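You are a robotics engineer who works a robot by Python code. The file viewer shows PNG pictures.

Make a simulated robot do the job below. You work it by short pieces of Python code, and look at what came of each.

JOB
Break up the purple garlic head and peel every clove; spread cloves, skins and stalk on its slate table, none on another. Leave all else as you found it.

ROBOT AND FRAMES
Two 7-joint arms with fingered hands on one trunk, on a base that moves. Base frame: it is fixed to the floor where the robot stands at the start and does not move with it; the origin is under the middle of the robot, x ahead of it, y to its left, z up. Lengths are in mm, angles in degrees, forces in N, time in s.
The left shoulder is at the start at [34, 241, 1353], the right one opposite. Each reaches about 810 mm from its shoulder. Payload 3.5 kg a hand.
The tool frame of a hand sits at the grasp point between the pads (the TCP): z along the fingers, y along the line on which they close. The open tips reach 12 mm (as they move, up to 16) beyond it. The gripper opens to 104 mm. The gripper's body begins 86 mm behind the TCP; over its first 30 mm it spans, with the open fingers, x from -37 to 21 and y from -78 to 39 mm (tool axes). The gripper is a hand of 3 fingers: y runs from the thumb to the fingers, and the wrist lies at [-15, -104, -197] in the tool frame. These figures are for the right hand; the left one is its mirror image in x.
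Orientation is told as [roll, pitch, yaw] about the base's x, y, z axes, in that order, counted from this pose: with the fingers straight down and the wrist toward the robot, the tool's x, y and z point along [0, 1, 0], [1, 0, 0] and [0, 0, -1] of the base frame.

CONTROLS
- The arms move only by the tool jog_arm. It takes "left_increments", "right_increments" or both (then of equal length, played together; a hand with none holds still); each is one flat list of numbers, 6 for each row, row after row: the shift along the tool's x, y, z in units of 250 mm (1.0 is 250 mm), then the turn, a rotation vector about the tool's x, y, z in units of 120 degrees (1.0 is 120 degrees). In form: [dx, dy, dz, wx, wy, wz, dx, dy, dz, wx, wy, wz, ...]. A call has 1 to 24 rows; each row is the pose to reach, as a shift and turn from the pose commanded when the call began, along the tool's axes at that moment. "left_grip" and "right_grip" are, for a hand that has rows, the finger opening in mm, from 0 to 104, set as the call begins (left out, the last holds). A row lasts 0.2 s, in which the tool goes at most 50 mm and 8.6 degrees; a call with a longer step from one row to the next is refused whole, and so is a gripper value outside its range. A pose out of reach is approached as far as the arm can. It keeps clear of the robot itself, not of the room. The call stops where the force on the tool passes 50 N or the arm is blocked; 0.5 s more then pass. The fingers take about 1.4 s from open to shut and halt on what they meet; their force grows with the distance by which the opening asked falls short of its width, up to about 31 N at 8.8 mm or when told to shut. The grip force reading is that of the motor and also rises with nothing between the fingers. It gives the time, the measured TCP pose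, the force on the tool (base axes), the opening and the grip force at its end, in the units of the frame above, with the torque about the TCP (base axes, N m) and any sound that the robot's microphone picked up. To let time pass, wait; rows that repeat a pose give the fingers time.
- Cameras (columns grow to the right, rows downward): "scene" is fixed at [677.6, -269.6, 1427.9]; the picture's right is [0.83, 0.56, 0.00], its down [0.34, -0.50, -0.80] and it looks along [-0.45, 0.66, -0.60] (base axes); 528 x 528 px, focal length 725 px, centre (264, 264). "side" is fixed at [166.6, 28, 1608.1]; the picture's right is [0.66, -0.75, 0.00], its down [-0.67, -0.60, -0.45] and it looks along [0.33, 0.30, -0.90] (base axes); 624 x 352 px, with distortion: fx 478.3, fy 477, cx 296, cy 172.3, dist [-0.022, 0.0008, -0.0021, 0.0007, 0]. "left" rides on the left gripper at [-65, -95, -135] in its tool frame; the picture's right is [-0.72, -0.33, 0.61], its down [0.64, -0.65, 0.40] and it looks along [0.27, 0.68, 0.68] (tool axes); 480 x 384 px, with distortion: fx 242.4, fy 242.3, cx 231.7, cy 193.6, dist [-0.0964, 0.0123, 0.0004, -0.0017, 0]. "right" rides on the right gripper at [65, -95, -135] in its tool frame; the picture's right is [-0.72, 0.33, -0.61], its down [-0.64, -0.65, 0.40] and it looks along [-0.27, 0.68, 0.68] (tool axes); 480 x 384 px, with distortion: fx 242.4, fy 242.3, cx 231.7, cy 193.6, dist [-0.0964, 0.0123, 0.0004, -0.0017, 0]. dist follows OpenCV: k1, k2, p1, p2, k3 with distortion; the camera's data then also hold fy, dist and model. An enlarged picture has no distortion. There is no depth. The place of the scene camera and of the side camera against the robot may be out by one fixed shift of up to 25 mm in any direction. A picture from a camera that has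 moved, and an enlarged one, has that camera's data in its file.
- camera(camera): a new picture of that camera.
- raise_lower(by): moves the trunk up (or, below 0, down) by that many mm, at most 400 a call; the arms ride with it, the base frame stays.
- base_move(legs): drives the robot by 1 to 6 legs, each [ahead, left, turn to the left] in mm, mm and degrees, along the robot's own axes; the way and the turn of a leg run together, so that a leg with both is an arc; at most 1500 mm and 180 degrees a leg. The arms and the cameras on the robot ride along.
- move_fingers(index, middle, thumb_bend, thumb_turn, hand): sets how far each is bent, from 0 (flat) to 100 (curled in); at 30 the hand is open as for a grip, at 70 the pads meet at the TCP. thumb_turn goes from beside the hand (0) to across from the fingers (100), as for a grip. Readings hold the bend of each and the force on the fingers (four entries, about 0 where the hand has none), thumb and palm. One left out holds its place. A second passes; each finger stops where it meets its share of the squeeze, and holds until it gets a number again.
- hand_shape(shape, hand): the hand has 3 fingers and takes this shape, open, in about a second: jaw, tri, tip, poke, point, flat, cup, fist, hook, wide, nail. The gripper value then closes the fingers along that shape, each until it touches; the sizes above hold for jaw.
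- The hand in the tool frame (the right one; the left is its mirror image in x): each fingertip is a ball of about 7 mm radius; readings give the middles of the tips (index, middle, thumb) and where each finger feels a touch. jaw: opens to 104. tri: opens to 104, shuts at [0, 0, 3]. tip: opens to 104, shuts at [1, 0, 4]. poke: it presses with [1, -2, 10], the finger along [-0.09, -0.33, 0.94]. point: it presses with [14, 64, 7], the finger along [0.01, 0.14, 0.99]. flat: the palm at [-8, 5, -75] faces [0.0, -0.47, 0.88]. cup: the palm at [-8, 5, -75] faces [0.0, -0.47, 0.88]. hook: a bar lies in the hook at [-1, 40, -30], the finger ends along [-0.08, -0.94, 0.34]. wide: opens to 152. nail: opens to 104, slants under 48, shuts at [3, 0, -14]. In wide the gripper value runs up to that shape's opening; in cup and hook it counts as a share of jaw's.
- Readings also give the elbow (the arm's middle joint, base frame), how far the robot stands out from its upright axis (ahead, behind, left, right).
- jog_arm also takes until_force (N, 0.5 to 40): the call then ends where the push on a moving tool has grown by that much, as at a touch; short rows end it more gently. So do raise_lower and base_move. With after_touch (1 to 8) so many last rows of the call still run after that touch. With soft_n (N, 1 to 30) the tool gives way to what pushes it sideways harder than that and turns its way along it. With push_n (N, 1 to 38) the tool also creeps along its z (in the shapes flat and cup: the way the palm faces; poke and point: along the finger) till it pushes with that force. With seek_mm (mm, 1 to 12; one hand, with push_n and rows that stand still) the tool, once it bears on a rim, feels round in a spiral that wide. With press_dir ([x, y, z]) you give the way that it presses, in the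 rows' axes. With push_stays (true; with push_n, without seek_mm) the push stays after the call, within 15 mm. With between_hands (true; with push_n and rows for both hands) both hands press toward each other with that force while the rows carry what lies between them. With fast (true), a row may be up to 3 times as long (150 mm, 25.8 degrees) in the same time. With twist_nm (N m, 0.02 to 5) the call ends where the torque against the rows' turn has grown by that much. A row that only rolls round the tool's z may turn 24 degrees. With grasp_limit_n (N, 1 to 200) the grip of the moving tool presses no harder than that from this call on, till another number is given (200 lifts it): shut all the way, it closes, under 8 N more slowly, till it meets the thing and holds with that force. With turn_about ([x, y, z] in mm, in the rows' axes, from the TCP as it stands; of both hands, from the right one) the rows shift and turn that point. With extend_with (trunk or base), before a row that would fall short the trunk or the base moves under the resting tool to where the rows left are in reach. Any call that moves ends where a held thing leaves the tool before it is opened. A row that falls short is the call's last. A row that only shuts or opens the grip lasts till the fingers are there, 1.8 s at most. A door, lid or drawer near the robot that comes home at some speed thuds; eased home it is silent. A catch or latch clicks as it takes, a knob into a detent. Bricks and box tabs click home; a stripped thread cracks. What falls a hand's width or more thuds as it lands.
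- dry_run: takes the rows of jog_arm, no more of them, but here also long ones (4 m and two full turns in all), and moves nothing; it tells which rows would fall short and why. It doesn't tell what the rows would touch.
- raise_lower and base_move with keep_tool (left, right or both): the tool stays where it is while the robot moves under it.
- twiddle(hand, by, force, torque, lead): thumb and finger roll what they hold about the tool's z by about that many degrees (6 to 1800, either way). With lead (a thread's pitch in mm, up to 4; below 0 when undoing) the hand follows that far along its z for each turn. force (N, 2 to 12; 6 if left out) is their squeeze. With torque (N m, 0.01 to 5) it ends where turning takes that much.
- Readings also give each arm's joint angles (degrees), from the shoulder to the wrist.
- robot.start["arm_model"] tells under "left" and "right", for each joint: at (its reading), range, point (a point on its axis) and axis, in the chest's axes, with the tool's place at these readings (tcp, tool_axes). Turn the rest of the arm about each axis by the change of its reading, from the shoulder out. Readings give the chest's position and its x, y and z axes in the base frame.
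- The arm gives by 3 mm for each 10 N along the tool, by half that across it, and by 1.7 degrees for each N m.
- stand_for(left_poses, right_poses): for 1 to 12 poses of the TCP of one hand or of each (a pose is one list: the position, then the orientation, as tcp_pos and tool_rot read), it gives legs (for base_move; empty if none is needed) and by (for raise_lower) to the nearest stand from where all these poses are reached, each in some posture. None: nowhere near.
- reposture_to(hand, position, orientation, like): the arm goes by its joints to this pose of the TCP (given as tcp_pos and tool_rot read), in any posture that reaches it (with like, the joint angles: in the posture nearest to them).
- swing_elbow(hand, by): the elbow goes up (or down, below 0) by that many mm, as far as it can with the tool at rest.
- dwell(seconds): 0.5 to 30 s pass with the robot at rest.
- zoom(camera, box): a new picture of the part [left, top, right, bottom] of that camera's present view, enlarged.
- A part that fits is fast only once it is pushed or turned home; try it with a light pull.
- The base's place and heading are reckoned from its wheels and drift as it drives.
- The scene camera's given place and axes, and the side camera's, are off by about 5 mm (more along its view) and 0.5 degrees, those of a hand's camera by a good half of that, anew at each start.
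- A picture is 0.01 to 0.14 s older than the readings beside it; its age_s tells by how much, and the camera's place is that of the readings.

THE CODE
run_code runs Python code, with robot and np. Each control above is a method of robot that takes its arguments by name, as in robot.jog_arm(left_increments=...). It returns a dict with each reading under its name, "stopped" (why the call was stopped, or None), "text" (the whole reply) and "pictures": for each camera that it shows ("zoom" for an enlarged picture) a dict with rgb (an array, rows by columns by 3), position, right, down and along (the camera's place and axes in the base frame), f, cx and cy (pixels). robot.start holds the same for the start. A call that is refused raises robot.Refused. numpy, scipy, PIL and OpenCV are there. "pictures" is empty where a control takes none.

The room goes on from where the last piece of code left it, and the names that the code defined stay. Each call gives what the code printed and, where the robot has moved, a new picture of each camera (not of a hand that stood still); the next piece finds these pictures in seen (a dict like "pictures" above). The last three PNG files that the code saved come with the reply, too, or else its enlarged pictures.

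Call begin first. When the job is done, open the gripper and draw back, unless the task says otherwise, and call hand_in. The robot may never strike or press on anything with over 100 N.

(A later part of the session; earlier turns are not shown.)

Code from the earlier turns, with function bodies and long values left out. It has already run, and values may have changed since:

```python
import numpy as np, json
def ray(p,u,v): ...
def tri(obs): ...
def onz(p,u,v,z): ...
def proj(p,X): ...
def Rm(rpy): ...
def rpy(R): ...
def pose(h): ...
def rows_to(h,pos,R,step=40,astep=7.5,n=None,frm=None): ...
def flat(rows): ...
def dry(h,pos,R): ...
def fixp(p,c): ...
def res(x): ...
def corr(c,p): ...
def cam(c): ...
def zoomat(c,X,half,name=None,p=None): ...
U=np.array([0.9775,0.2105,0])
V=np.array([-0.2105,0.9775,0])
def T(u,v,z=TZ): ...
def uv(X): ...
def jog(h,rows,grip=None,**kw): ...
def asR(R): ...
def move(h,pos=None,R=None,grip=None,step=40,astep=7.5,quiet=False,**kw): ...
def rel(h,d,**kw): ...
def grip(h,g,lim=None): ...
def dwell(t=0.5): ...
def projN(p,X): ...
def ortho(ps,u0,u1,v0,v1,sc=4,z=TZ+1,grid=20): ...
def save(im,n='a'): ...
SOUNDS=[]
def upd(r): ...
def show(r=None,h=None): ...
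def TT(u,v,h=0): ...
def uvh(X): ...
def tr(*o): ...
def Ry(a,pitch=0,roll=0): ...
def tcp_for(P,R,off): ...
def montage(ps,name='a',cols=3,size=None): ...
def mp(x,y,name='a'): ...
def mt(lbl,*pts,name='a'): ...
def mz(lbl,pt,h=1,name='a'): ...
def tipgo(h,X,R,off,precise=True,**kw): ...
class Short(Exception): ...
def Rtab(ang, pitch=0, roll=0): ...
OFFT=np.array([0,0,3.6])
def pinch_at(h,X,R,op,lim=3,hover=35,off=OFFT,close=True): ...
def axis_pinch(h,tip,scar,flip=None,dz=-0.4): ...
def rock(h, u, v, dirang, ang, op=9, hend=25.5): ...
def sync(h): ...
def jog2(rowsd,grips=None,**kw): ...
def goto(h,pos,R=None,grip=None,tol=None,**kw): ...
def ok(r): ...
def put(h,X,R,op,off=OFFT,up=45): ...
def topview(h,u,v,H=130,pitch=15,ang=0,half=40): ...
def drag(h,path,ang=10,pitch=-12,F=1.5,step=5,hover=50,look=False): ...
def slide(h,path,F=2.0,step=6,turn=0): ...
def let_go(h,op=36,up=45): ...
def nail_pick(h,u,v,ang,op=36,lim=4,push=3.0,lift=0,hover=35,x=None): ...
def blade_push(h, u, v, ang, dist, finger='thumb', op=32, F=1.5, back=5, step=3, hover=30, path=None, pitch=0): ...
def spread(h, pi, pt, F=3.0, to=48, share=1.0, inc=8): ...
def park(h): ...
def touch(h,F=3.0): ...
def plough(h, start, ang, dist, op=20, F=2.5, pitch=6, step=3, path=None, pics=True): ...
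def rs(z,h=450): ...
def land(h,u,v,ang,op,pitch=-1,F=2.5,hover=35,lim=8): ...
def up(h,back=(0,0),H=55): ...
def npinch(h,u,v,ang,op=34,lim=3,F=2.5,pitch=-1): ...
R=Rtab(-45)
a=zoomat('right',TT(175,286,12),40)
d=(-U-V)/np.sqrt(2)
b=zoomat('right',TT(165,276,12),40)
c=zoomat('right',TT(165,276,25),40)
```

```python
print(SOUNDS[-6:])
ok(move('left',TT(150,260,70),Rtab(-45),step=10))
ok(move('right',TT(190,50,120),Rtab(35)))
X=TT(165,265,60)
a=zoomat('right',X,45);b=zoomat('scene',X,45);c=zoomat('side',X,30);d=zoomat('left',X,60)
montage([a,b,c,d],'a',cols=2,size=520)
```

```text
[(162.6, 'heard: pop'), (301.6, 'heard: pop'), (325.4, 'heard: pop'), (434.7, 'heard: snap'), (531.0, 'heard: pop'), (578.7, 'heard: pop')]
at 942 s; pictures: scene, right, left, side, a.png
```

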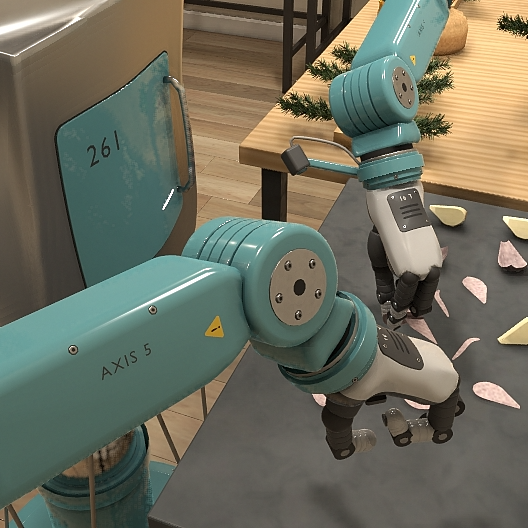

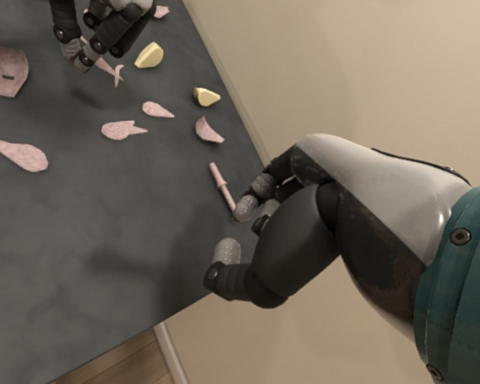

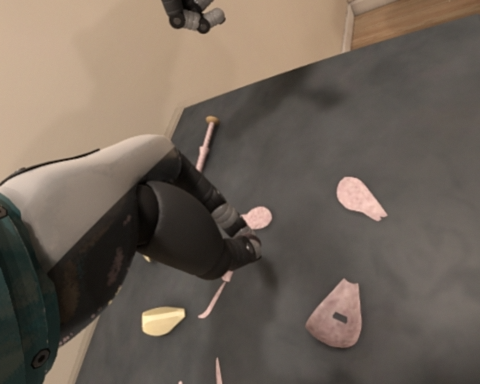

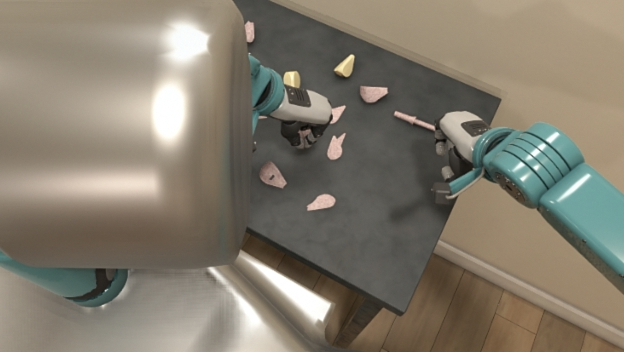

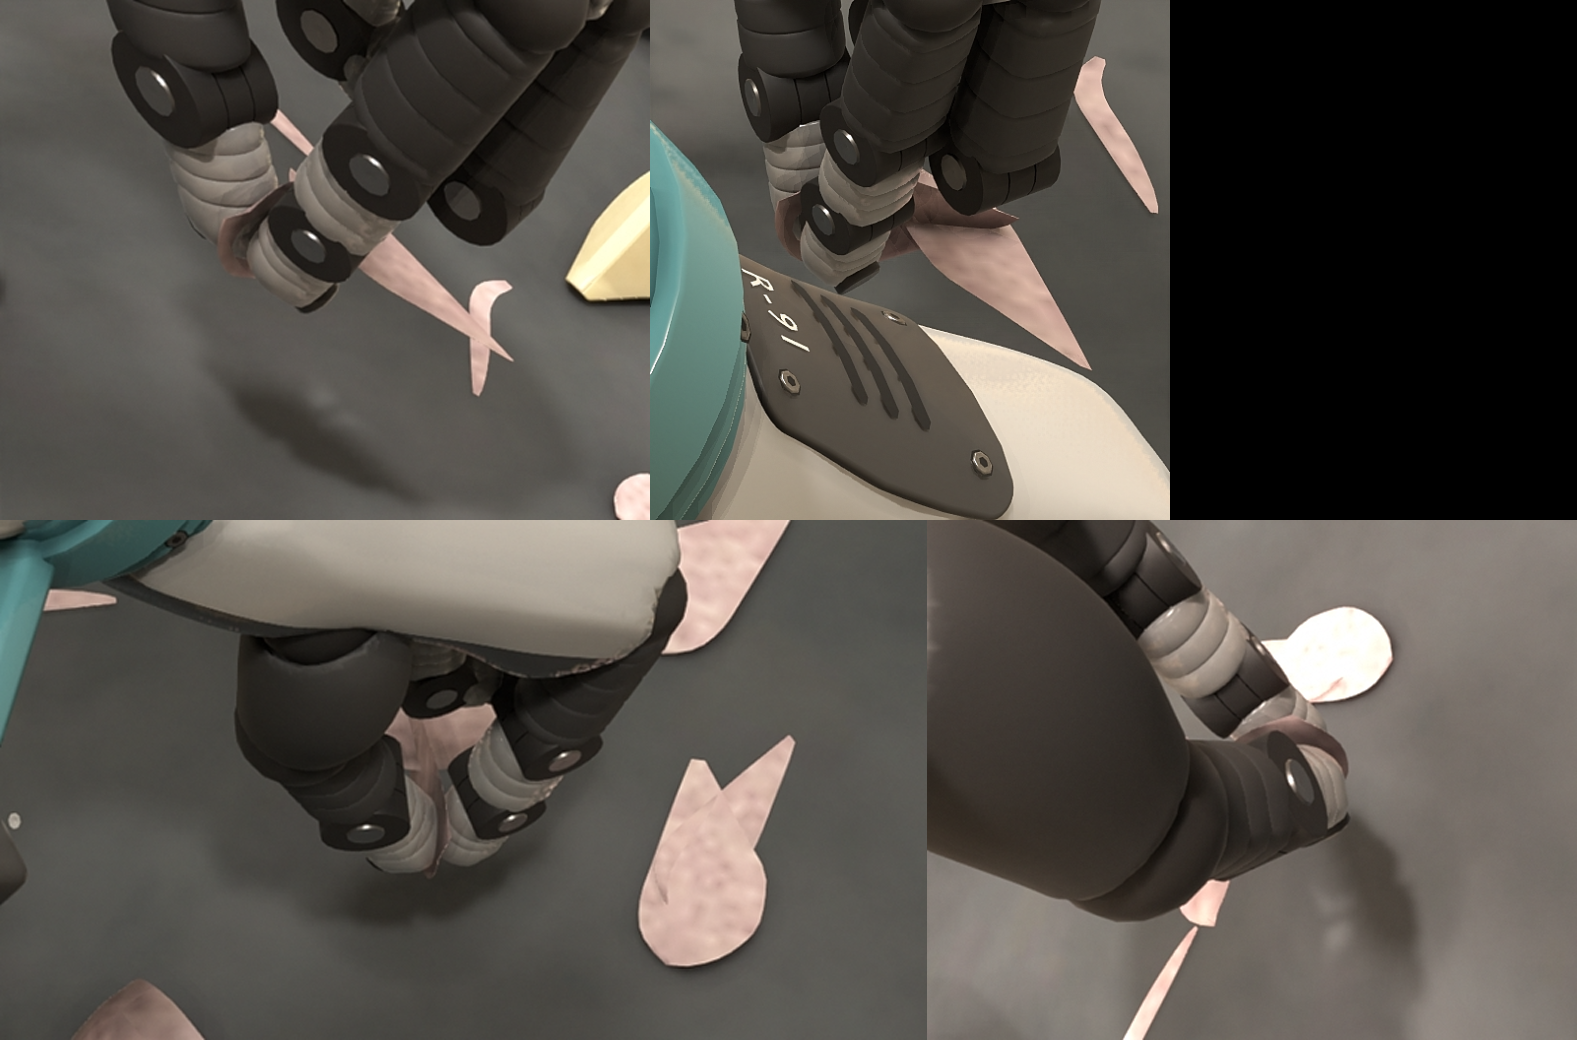

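```python
R=Rtab(-45)
ok(move('right',TT(150,60,150),Rtab(15)))
put('left',TT(152,272,16),R,22,up=50)
X=TT(165,280,8)
a=zoomat('left',X,55)
c=topview('left',170,285,ang=-60,pitch=5,half=45)
b=zoomat('right',X,35);d=zoomat('side',X,25)
montage([a,b,c,d],'a',cols=2,size=520)
```

```text
at 951 s; pictures: scene, right, left, side, a.png
```

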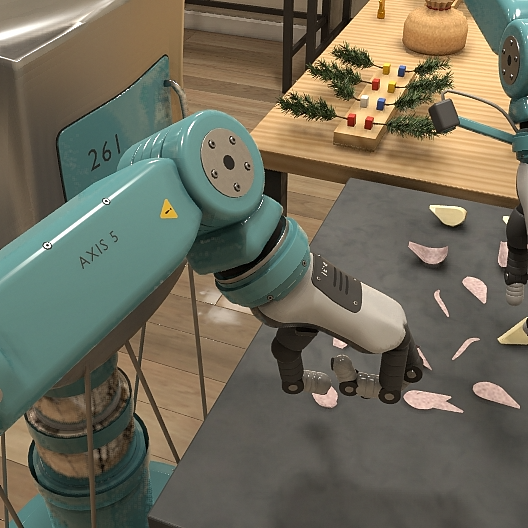

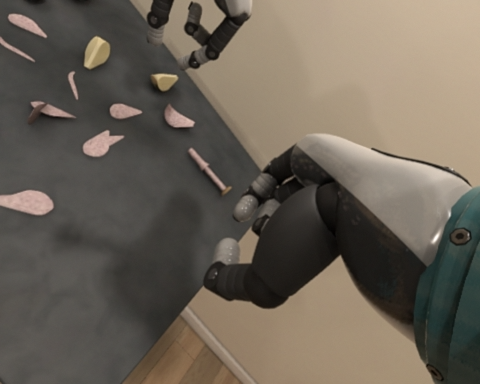

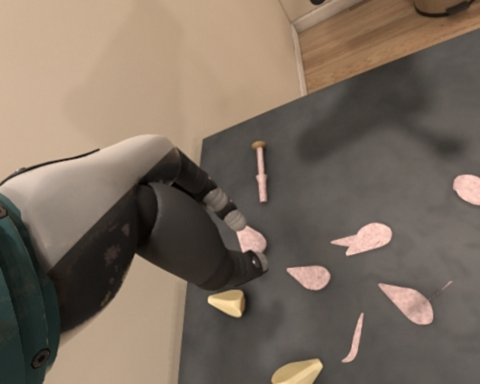

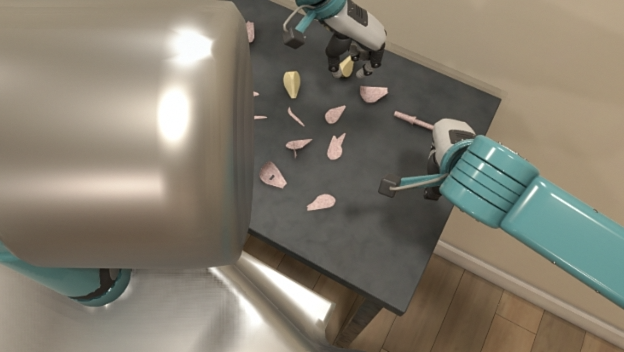

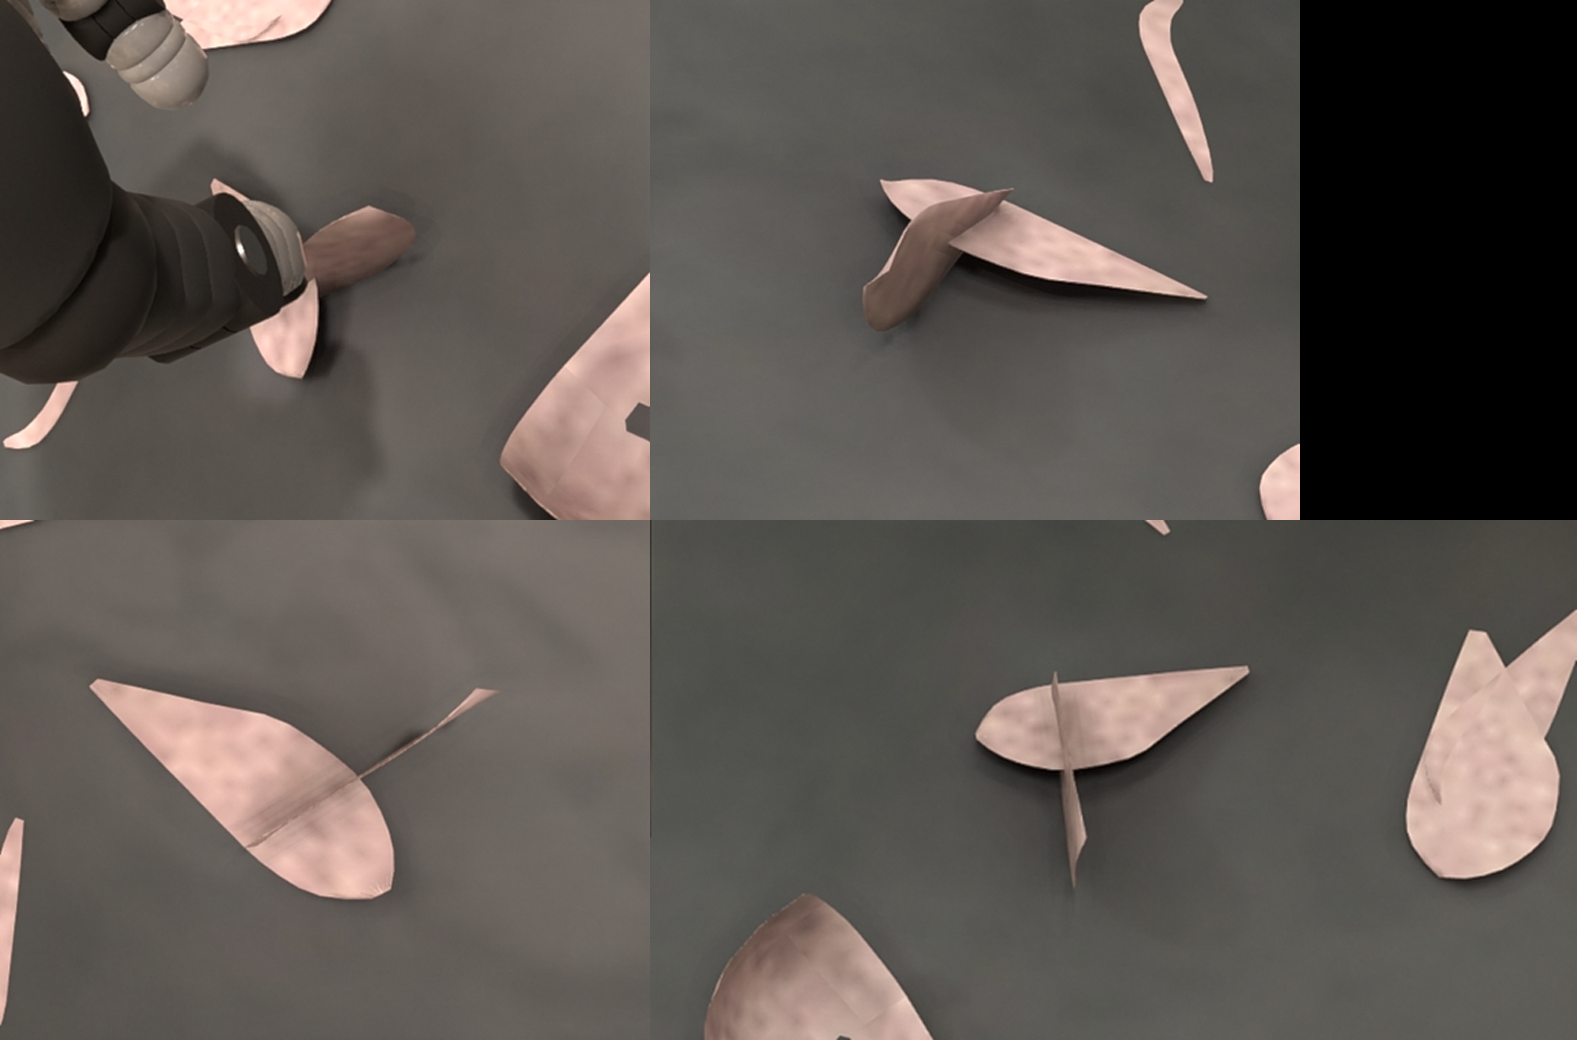

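```python
T1=mt('stand tip',(1012,189),(246,847),(1055,672))
B1=mt('stand base top',(370,207),(865,288),(478,689),(1085,838))
B2=mt('stand base low',(414,233),(880,330),(499,691),(1074,887))
T2=mt('flat tip',(215,180),(1207,297),(94,683),(1248,669))
B3=mt('flat base',(300,377),(881,181),(388,888),(976,737))
C1=mt('cross',(948,243),(359,777),(1064,770))
t=uv(T1);bb=uv(B1);dd=(t-bb)/np.linalg.norm(t-bb);angS=np.degrees(np.arctan2(dd[1],dd[0]));print(angS)
cc=uv(C1)+dd*7;print(cc)
R=Rtab(angS-90)
ok(move('left',TT(*cc,80),R,grip=12))
ok(move('left',tcp_for(TT(*cc,24),R,OFFT),R,step=10));show(h='left')
a=zoomat('right',TT(*cc,10),35);b=zoomat('side',TT(*cc,10),25)
montage([a,b],'a',size=520)
```

```text
stand tip [181.  300.1   1.8] [0.3, 0.3, 0.4]
stand base top [143.9 272.8  23.2] [2.4, 3.8, 1.0, 1.5]
stand base low [141.7 272.9  11.3] [0.8, 1.7, 1.0, 1.2]
flat tip [199.3 270.7   0.9] [1.6, 0.6, 1.1, 1.0]
flat base [162.4 304.6   4.3] [1.4, 1.2, 0.2, 0.7]
cross [162.1 287.4   7.6] [0.2, 0.3, 0.4]
36.33957711191639
[167.77 291.55]
left uvz [167.4 291.1  26. ] rot [0.2, -0.1, -41.5] F [-0.2, 0.5, -0.3] open 11.9 gf 0.1 ff [0.1, 0.0, 0.0, 0.0, 0.1, 0.1] tips [[0.7, 12.7, 5.1], [8.7, -4.1, -46.2], [0.4, -13.5, 2.7]]
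at 954 s; pictures: scene, left, side, a.png
```

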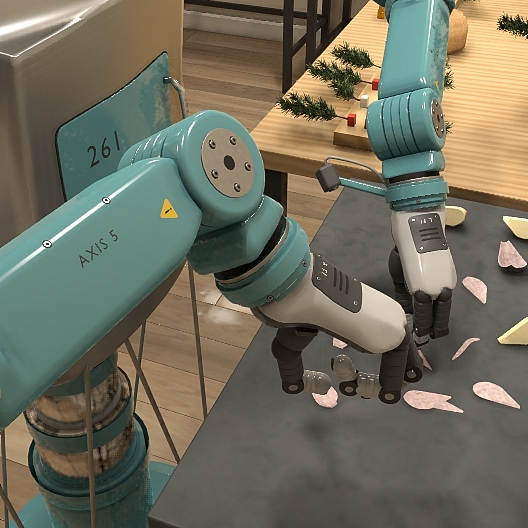

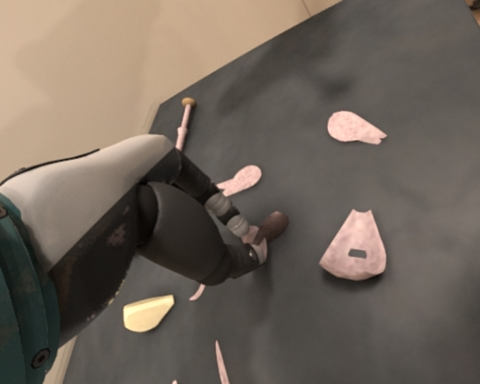

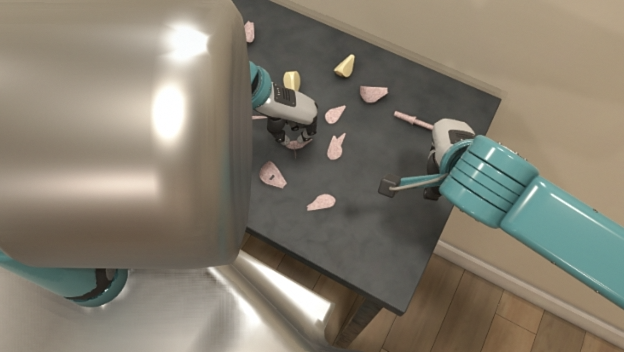

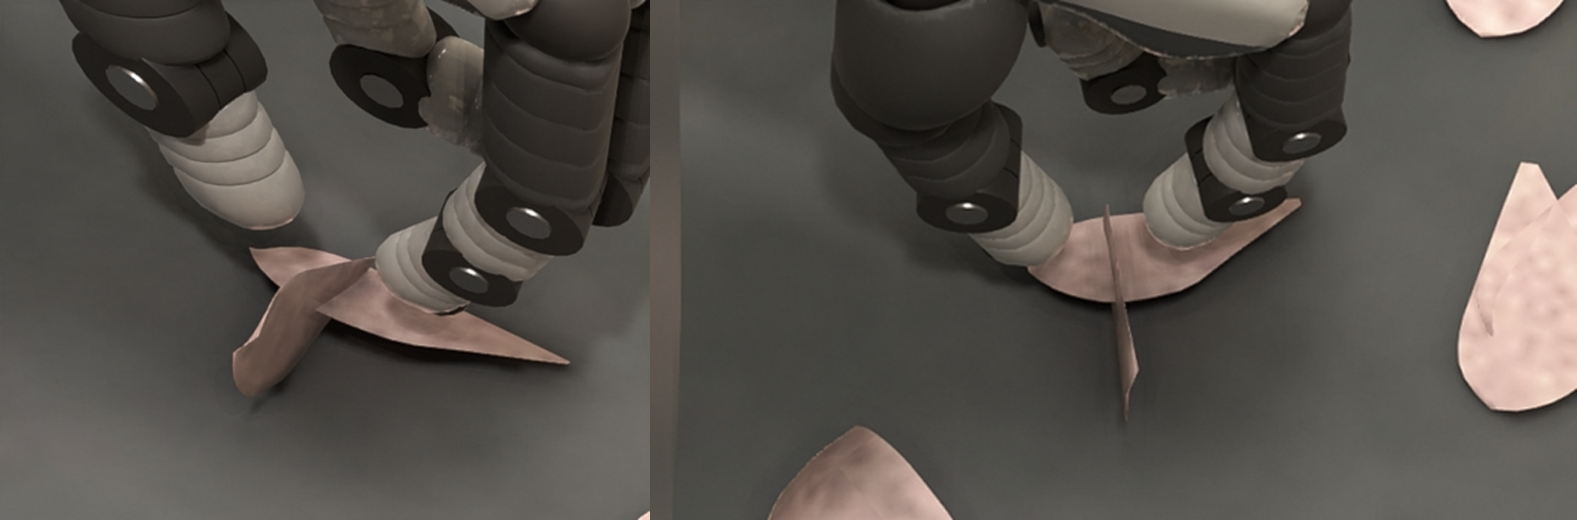

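```python
cc2=cc+np.array([dd[1],-dd[0]])*1.5
ok(move('left',tcp_for(TT(*cc2,22),R,OFFT),R,grip=7));
r=move('left',tcp_for(TT(*cc2,2),R,OFFT),R,step=1.2,until_force=4,quiet=True);show(h='left');print(r['stopped'])
a=zoomat('right',TT(*cc,10),35);b=zoomat('side',TT(*cc,10),25)
jog('left',[np.zeros(6)]*5,push_n=9);show(h='left')
c=zoomat('right',TT(*cc,10),35);d=zoomat('left',TT(*cc,10),55)
montage([a,b,c,d],'a',cols=2,size=520)
```

```text
left uvz [168.7 290.2  18.8] rot [0.2, -0.2, -41.5] F [0.0, 0.7, 1.5] open 8.1 gf 0.1 ff [1.7, 0.0, 0.0, 0.0, 0.0, 0.1] tips [[-0.9, 10.2, 3.9], [8.9, -4.6, -47.1], [-0.1, -11.5, 3.1]]
stopped in row 10 (left hand): the force on the tool changed by as much as was asked; the commanded pose now lies on the row's line, as far along as the tool got
left uvz [167.5 291.   17.6] rot [0.3, -0.5, -41.4] F [0.4, 0.7, 7.1] open 9.9 gf 5.4 ff [5.7, 0.1, 0.0, 0.1, 1.5, 0.1] tips [[-1.2, 11.2, 4.4], [8.9, -4.6, -47.1], [-0.3, -10.0, 2.2]]
at 959 s; pictures: scene, left, side, a.png
```

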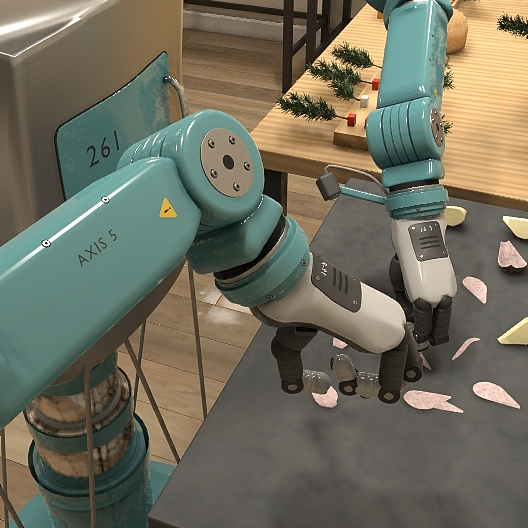

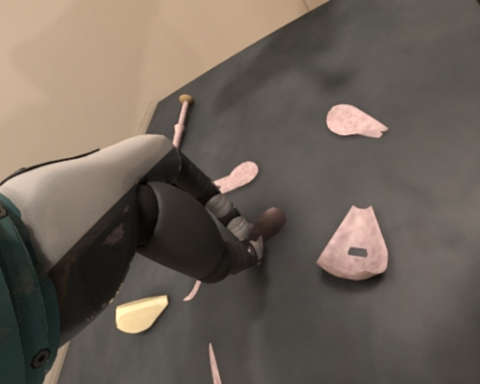

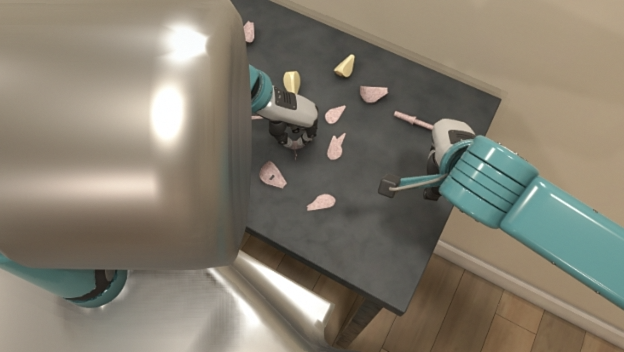

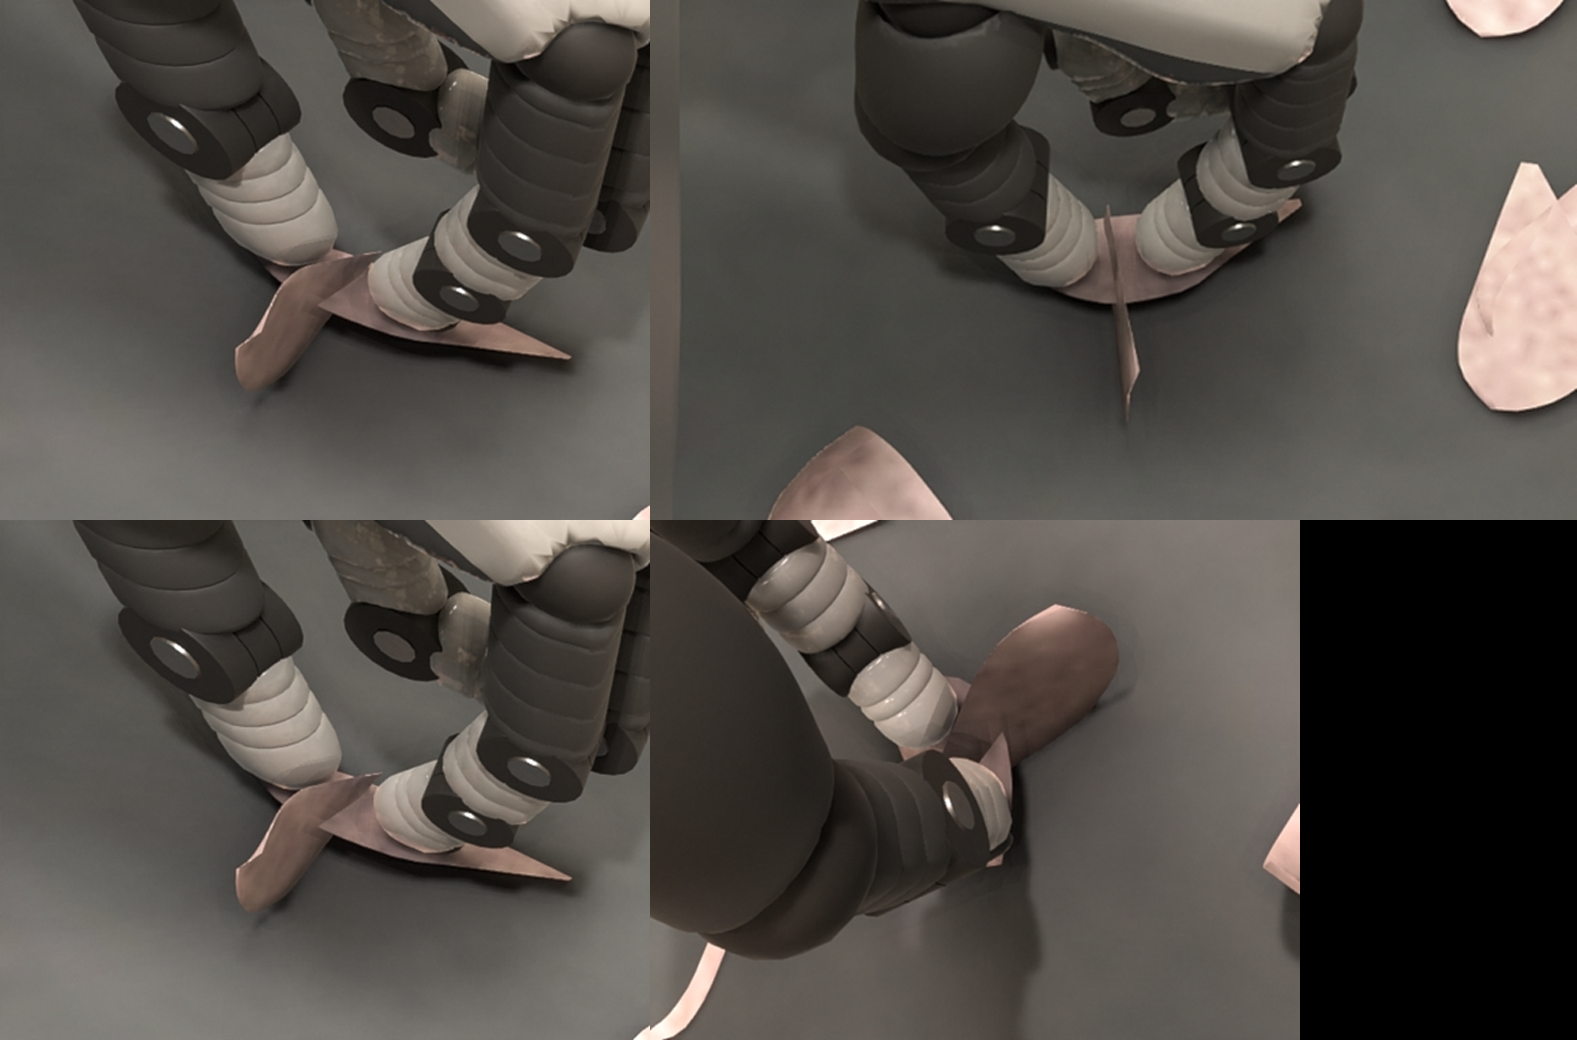

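```python
ims=[]
for F in (14,22):
    jog('left',[np.zeros(6)]*6,push_n=F,grasp_limit_n=30);show(h='left')
    ims.append(zoomat('right',TT(*cc,10),35))
ims.append(zoomat('side',TT(*cc,10),25));ims.append(zoomat('left',TT(*cc,10),55))
montage(ims,'a',cols=2,size=520)
```

```text
left uvz [169.4 291.3  12.9] rot [0.1, -0.2, -41.5] F [0.1, -0.5, 2.6] open 5.6 gf 0.1 ff [1.8, 0.0, 0.0, 0.0, 1.2, 0.0] tips [[-0.6, 9.9, 4.3], [9.1, -3.4, -46.6], [-0.6, -10.9, 3.4]]
left uvz [166.8 291.5  10.7] rot [0.0, 0.0, -41.5] F [-6.1, 4.8, 19.6] open 8.9 gf 0.0 ff [0.1, 0.1, 0.0, 0.0, 28.1, 0.1] tips [[-2.3, 0.6, 0.0], [8.7, -3.7, -50.3], [-0.5, -8.0, 3.1]]
at 962 s; pictures: scene, left, side, a.png
```

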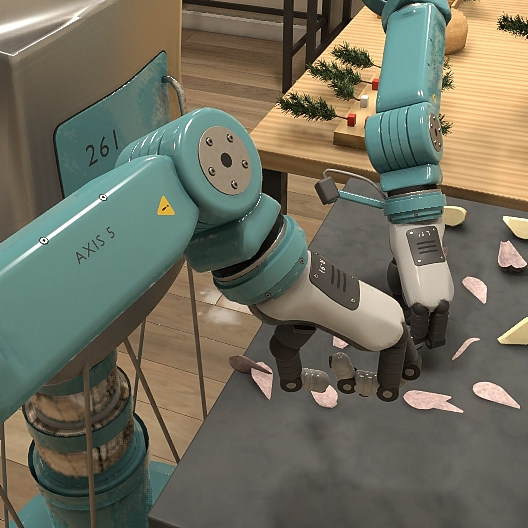

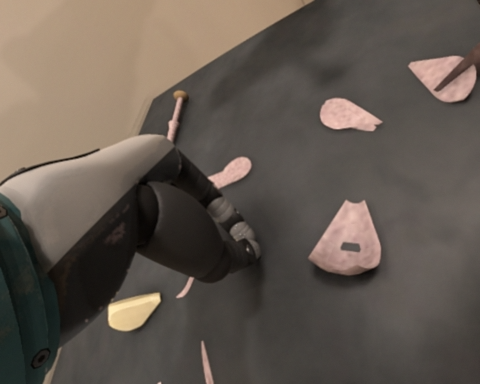

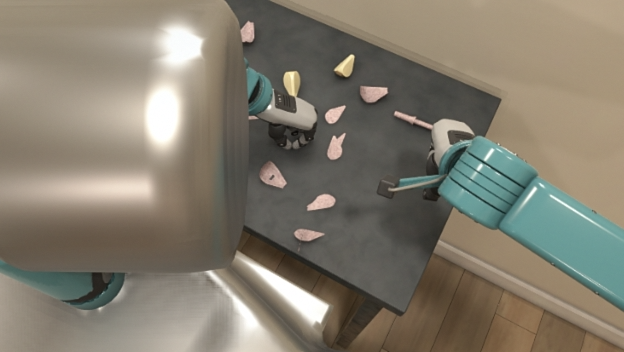

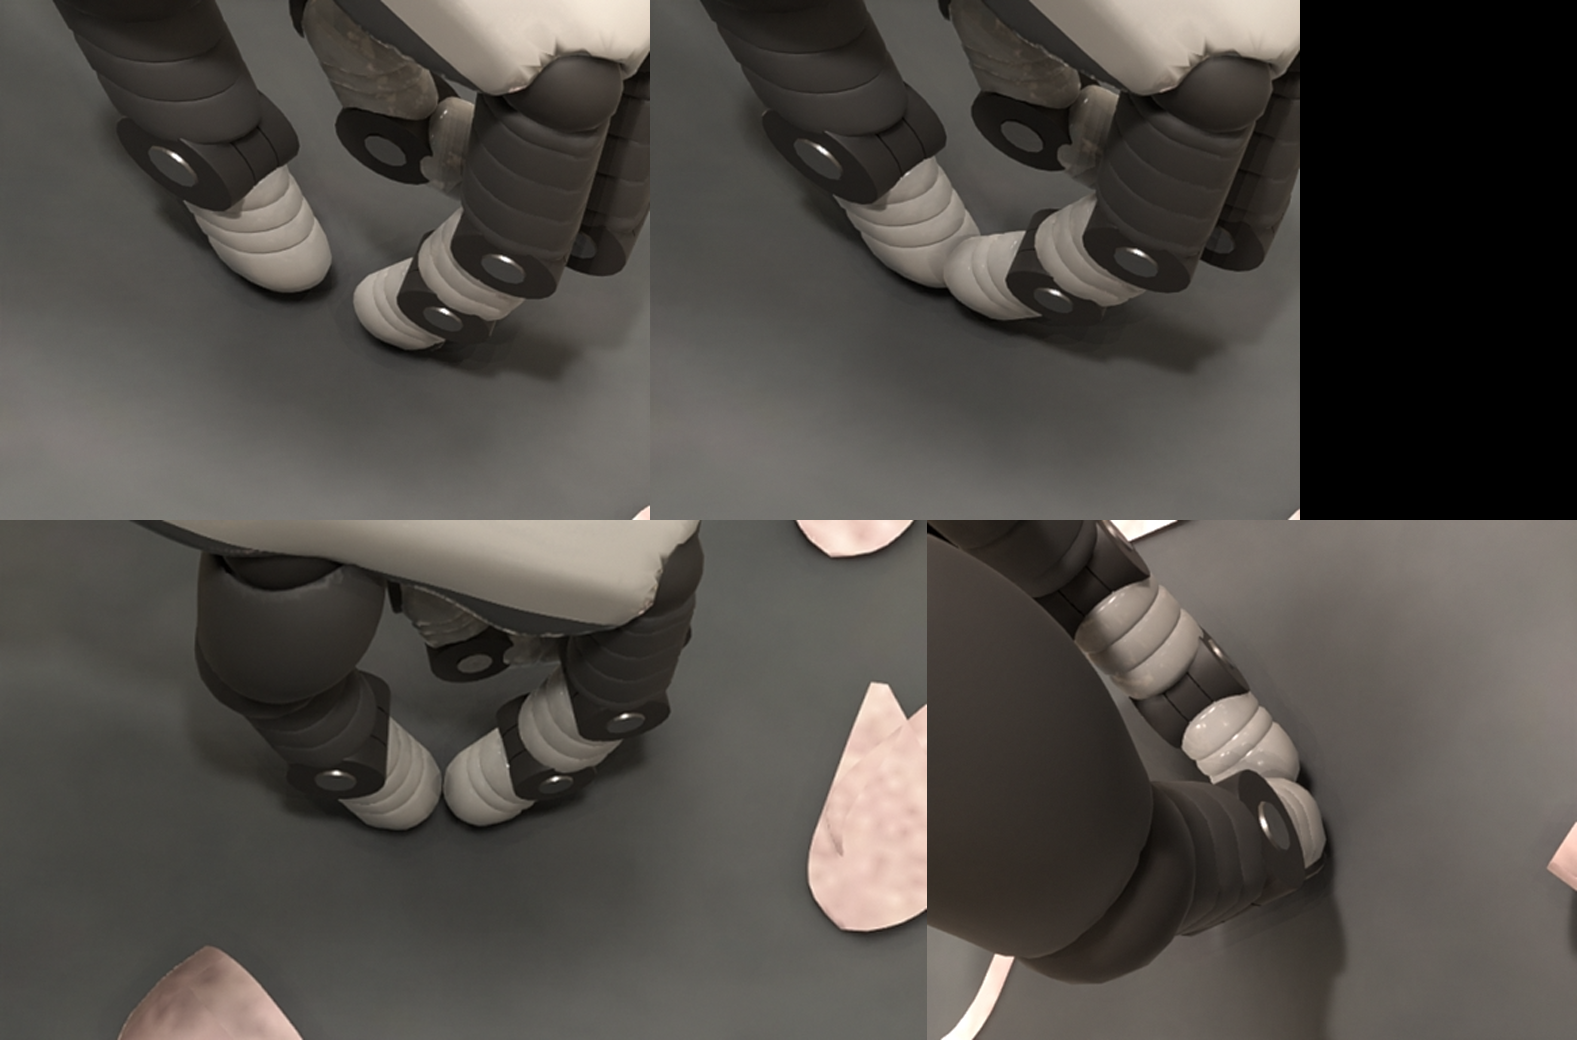

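```python
up('left',H=70);grip('left',24,5)
print(SOUNDS[-2:])
X=TT(25,190,5)
ok(move('left',TT(120,300,110),Rtab(-50,0)))
a=zoomat('left',X,50)
b=zoomat('scene',X,40);c=zoomat('side',X,28)
ok(move('right',TT(110,60,150),Rtab(25)))
d=zoomat('right',X,45)
montage([a,b,c,d],'a',cols=2,size=520)
```

```text
resync left [482.2 295.1 948.7] [483.7 295.2 938.7]
[(531.0, 'heard: pop'), (578.7, 'heard: pop')]
resync right [ 475.39   56.81 1010.  ] [ 488.6   59.3 1008.6]
at 967 s; pictures: scene, right, left, side, a.png
```

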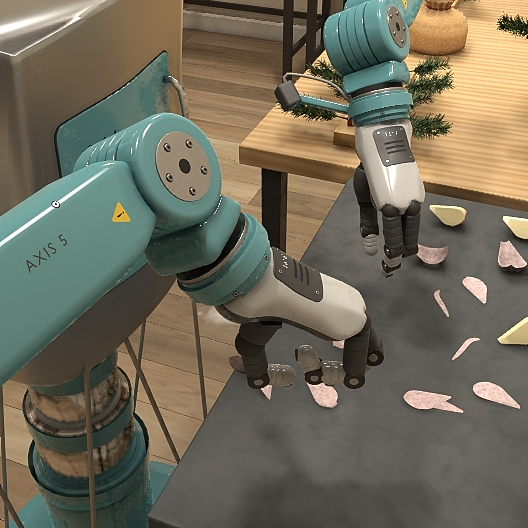

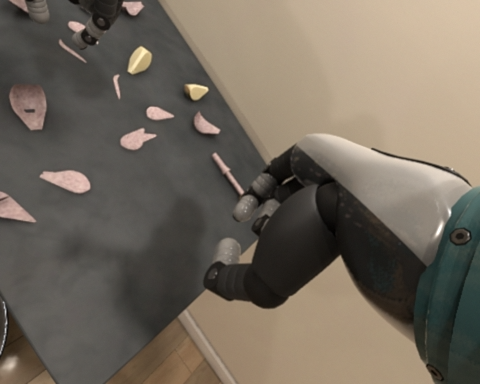

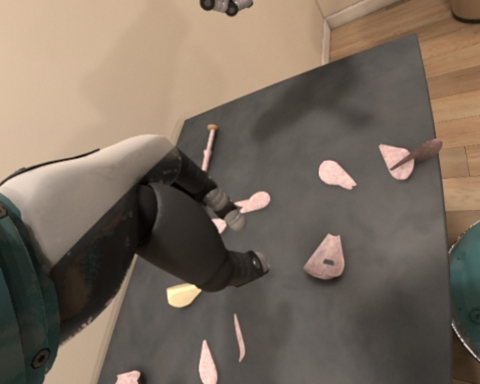

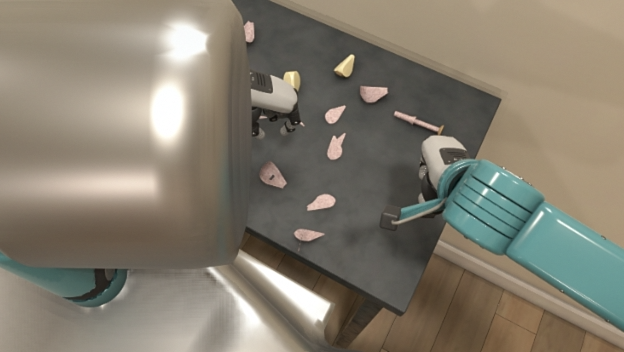

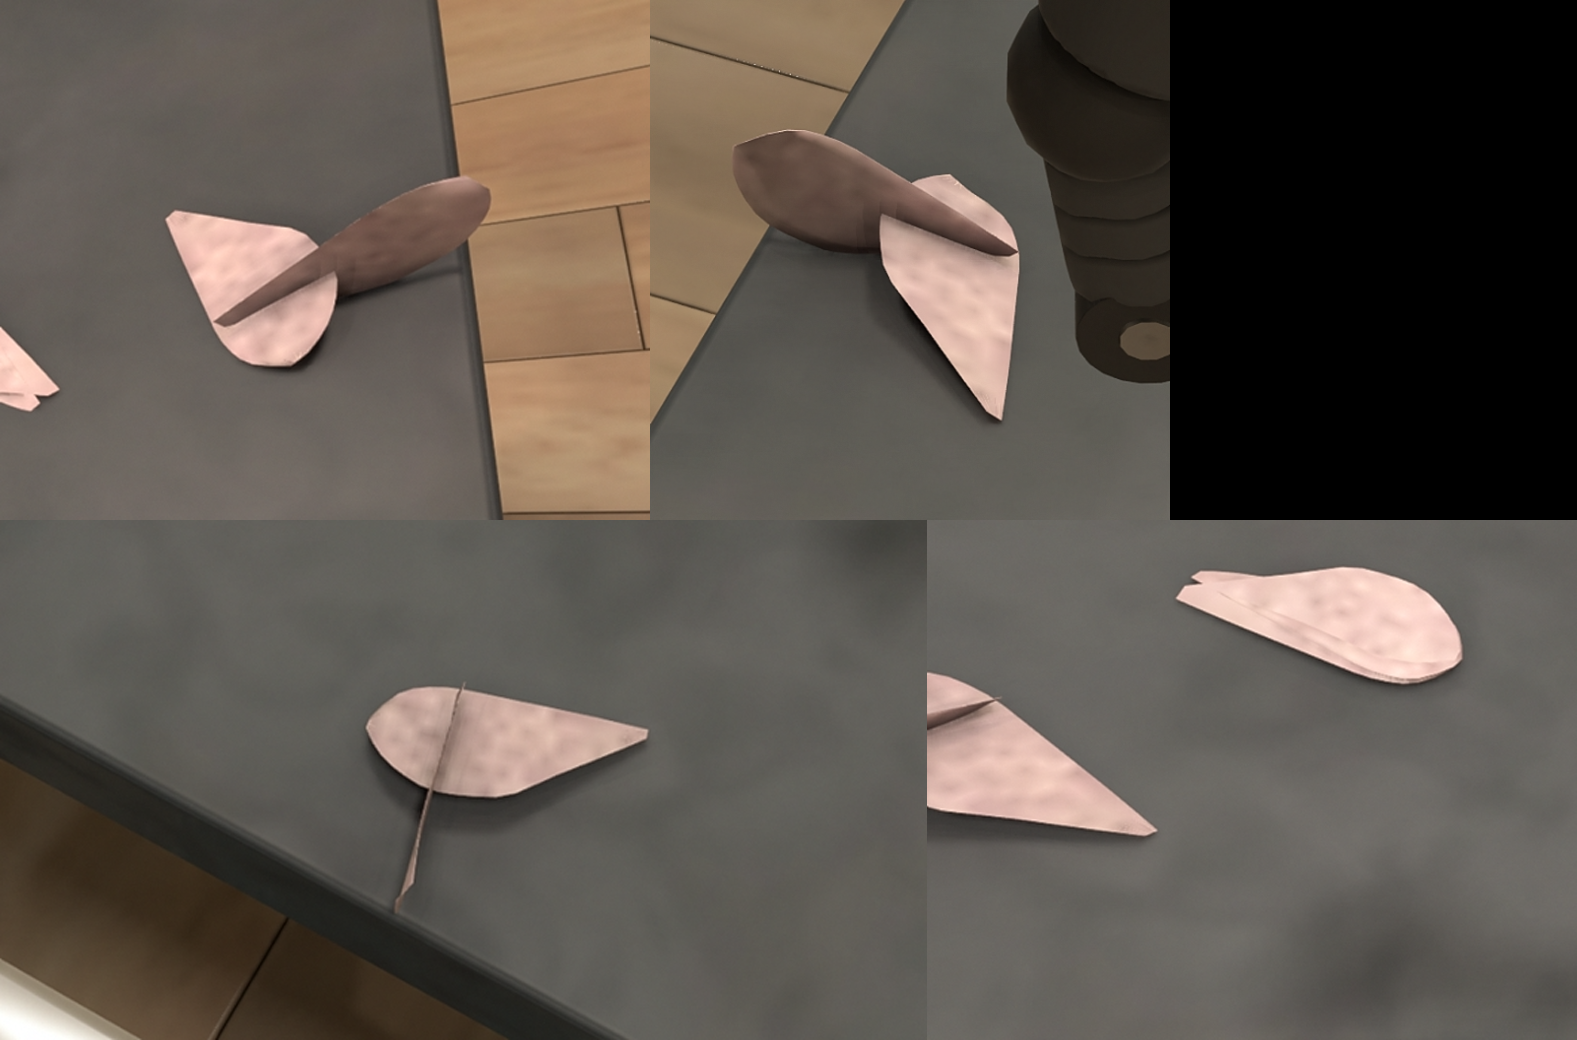

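```python
T1=mt('stand tip',(214,321),(1018,252),(463,684),(1001,698))
B1=mt('stand base top',(466,177),(797,131),(412,885))
B2=mt('stand base low',(489,188),(735,148),(396,910))
T2=mt('flat tip',(171,214),(996,417),(648,734),(1151,832))
B3=mt('flat base',(292,365),(950,176),(367,728))
C1=mt('cross',(337,273),(881,214),(432,791))
t=uv(T1);bb=uv(B1);dd=(t-bb)/np.linalg.norm(t-bb);angS=np.degrees(np.arctan2(dd[1],dd[0]));print(angS)
for hh in (60,16):
    print(dry('left',TT(10,192,hh),Rtab(angS-90)))
```

```text
stand tip [ 41.  199.5   3.8] [0.5, 0.4, 0.4, 0.3]
stand base top [  0.8 188.1  26.1] [2.6, 5.2, 2.9]
stand base low [ -5.  187.3  21.4] [0.1, 0.5, 0.5]
flat tip [ 49.8 166.9   0.8] [0.8, 0.6, 0.5, 0.5]
flat base [ 25.7 211.1   3.8] [1.7, 1.5, 0.5]
cross [ 18.9 193.9   9.2] [0.5, 0.3, 0.7]
15.787364087494193
left hand would fall short: row 4, 5 (row 4: the arm would meet the robot's body; short by 16.0 mm and 2.0 degrees; the last pose is in reach with the trunk moved by 100.0 mm; with extend_with the robot looks for a place from which the rows are in reach)
left fingertips at the last pose, as now bent (base frame): [[358.0, 144.0, 917.0], [356.0, 168.0, 969.0], [340.0, 179.0, 918.0]]
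left hand would fall short: row 5 (row 5: the arm would meet the robot's body; short by 36.0 mm and 5.0 degrees; the last pose is in reach with the trunk moved by 50.0 mm; with extend_with the robot looks for a place from which the rows are in reach)
left fingertips at the last pose, as now bent (base frame): [[358.0, 144.0, 873.0], [356.0, 168.0, 925.0], [340.0, 178.0, 874.0]]
at 967 s; pictures: scene, side
```

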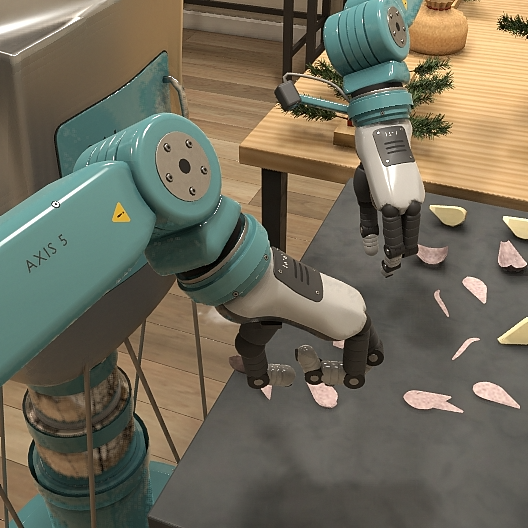

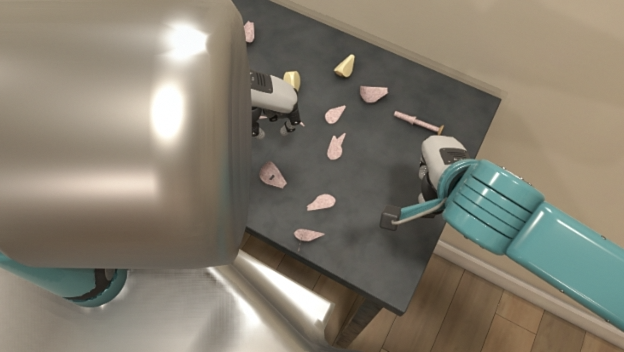

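```python
ok(move('right',TT(200,40,150),Rtab(15)))
r=robot.raise_lower(by=100);upd(r);sync('left');sync('right');print(r['stopped']);show(h='left');show(h='right')
for hh in (60,16):
    print(dry('left',TT(10,192,hh),Rtab(angS-90))[:200])
print(dry('right',TT(10,192,16),Rtab(angS+90))[:200])
```

```text
None
left uvz [119.5 300.2 210.2] rot [0.1, 0.1, -37.9] F [0.3, 0.1, -0.4] open 22.8 gf 0.1 ff [0.0, 0.0, 0.0, 0.0, 0.0, 0.1] tips [[0.2, 19.4, 3.8], [9.2, -3.5, -48.0], [-0.1, -19.9, 3.0]]
right uvz [198.4  40.5 247.5] rot [0.0, 0.1, 27.2] F [0.9, 0.1, 0.5] open 20.3 gf 0.0 ff [0.1, 0.0, 0.1, 0.0, 0.0, 0.0] tips [[2.7, 16.9, -12.6], [-9.7, -3.5, -47.3], [2.3, -17.8, -15.4]]
every row is in reach
left fingertips at the last pose, as now bent (base frame): [[360.0, 147.0, 918.0], [357.0, 171.0, 970.0], [341.0, 181.0, 919.0]]
every row is in reach
left fingertips at the last pose, as now bent (base frame): [[360.0, 147.0, 874.0], [357.0, 171.0, 926.0], [341.0, 181.0, 875.0]]
every row is in reach
right fingertips at the last pose, as now bent (base frame): [[339.0, 179.0, 892.0], [359.0, 165.0, 926.0], [356.0, 148.0, 894.0]]
at 970 s; pictures: scene, right, left, side
```

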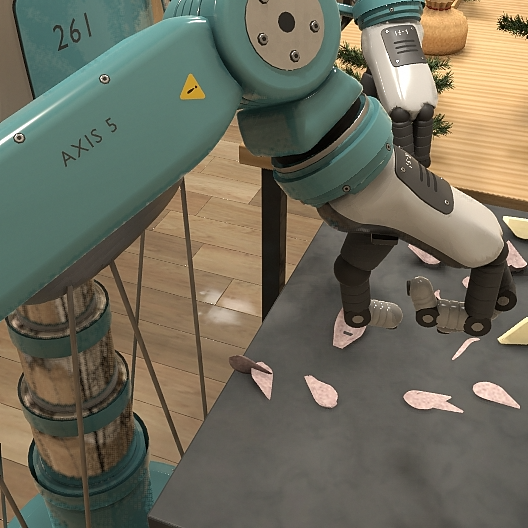

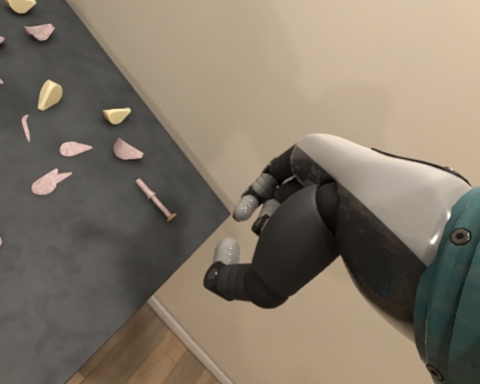

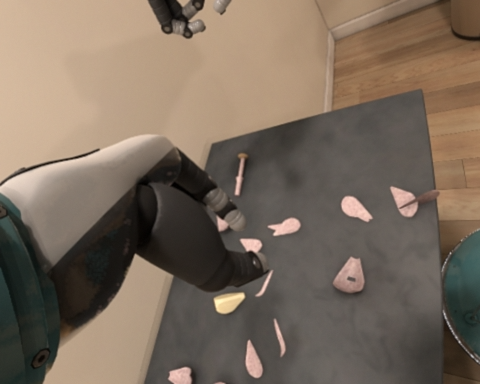

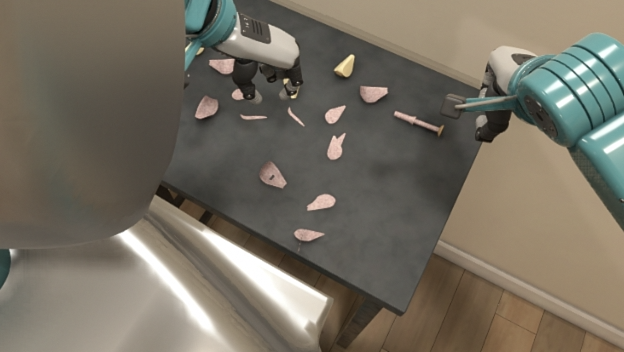

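```python
pp=uv(C1)-dd*14;R=Rtab(angS-90)
ok(move('left',TT(60,220,130),R,grip=30))
pinch_at('left',TT(*pp,16),R,30,lim=4,close=False)
a=zoomat('left',TT(*pp,12),55);b=zoomat('scene',TT(*pp,12),40);c=zoomat('side',TT(*pp,12),25)
montage([a,b,c],'a',size=450)
```

```text
left uvz [  4.9 189.7  19.6] rot [-0.2, -0.2, -62.2] F [-0.6, -0.1, -0.5] open 28.4 gf 0.1 ff [0.1, 0.0, 0.0, 0.0, 0.0, 0.0] tips [[-0.3, 22.1, 4.4], [9.2, -3.5, -48.0], [-0.7, -23.2, 2.3]]
at 974 s; pictures: scene, left, side, a.png
```

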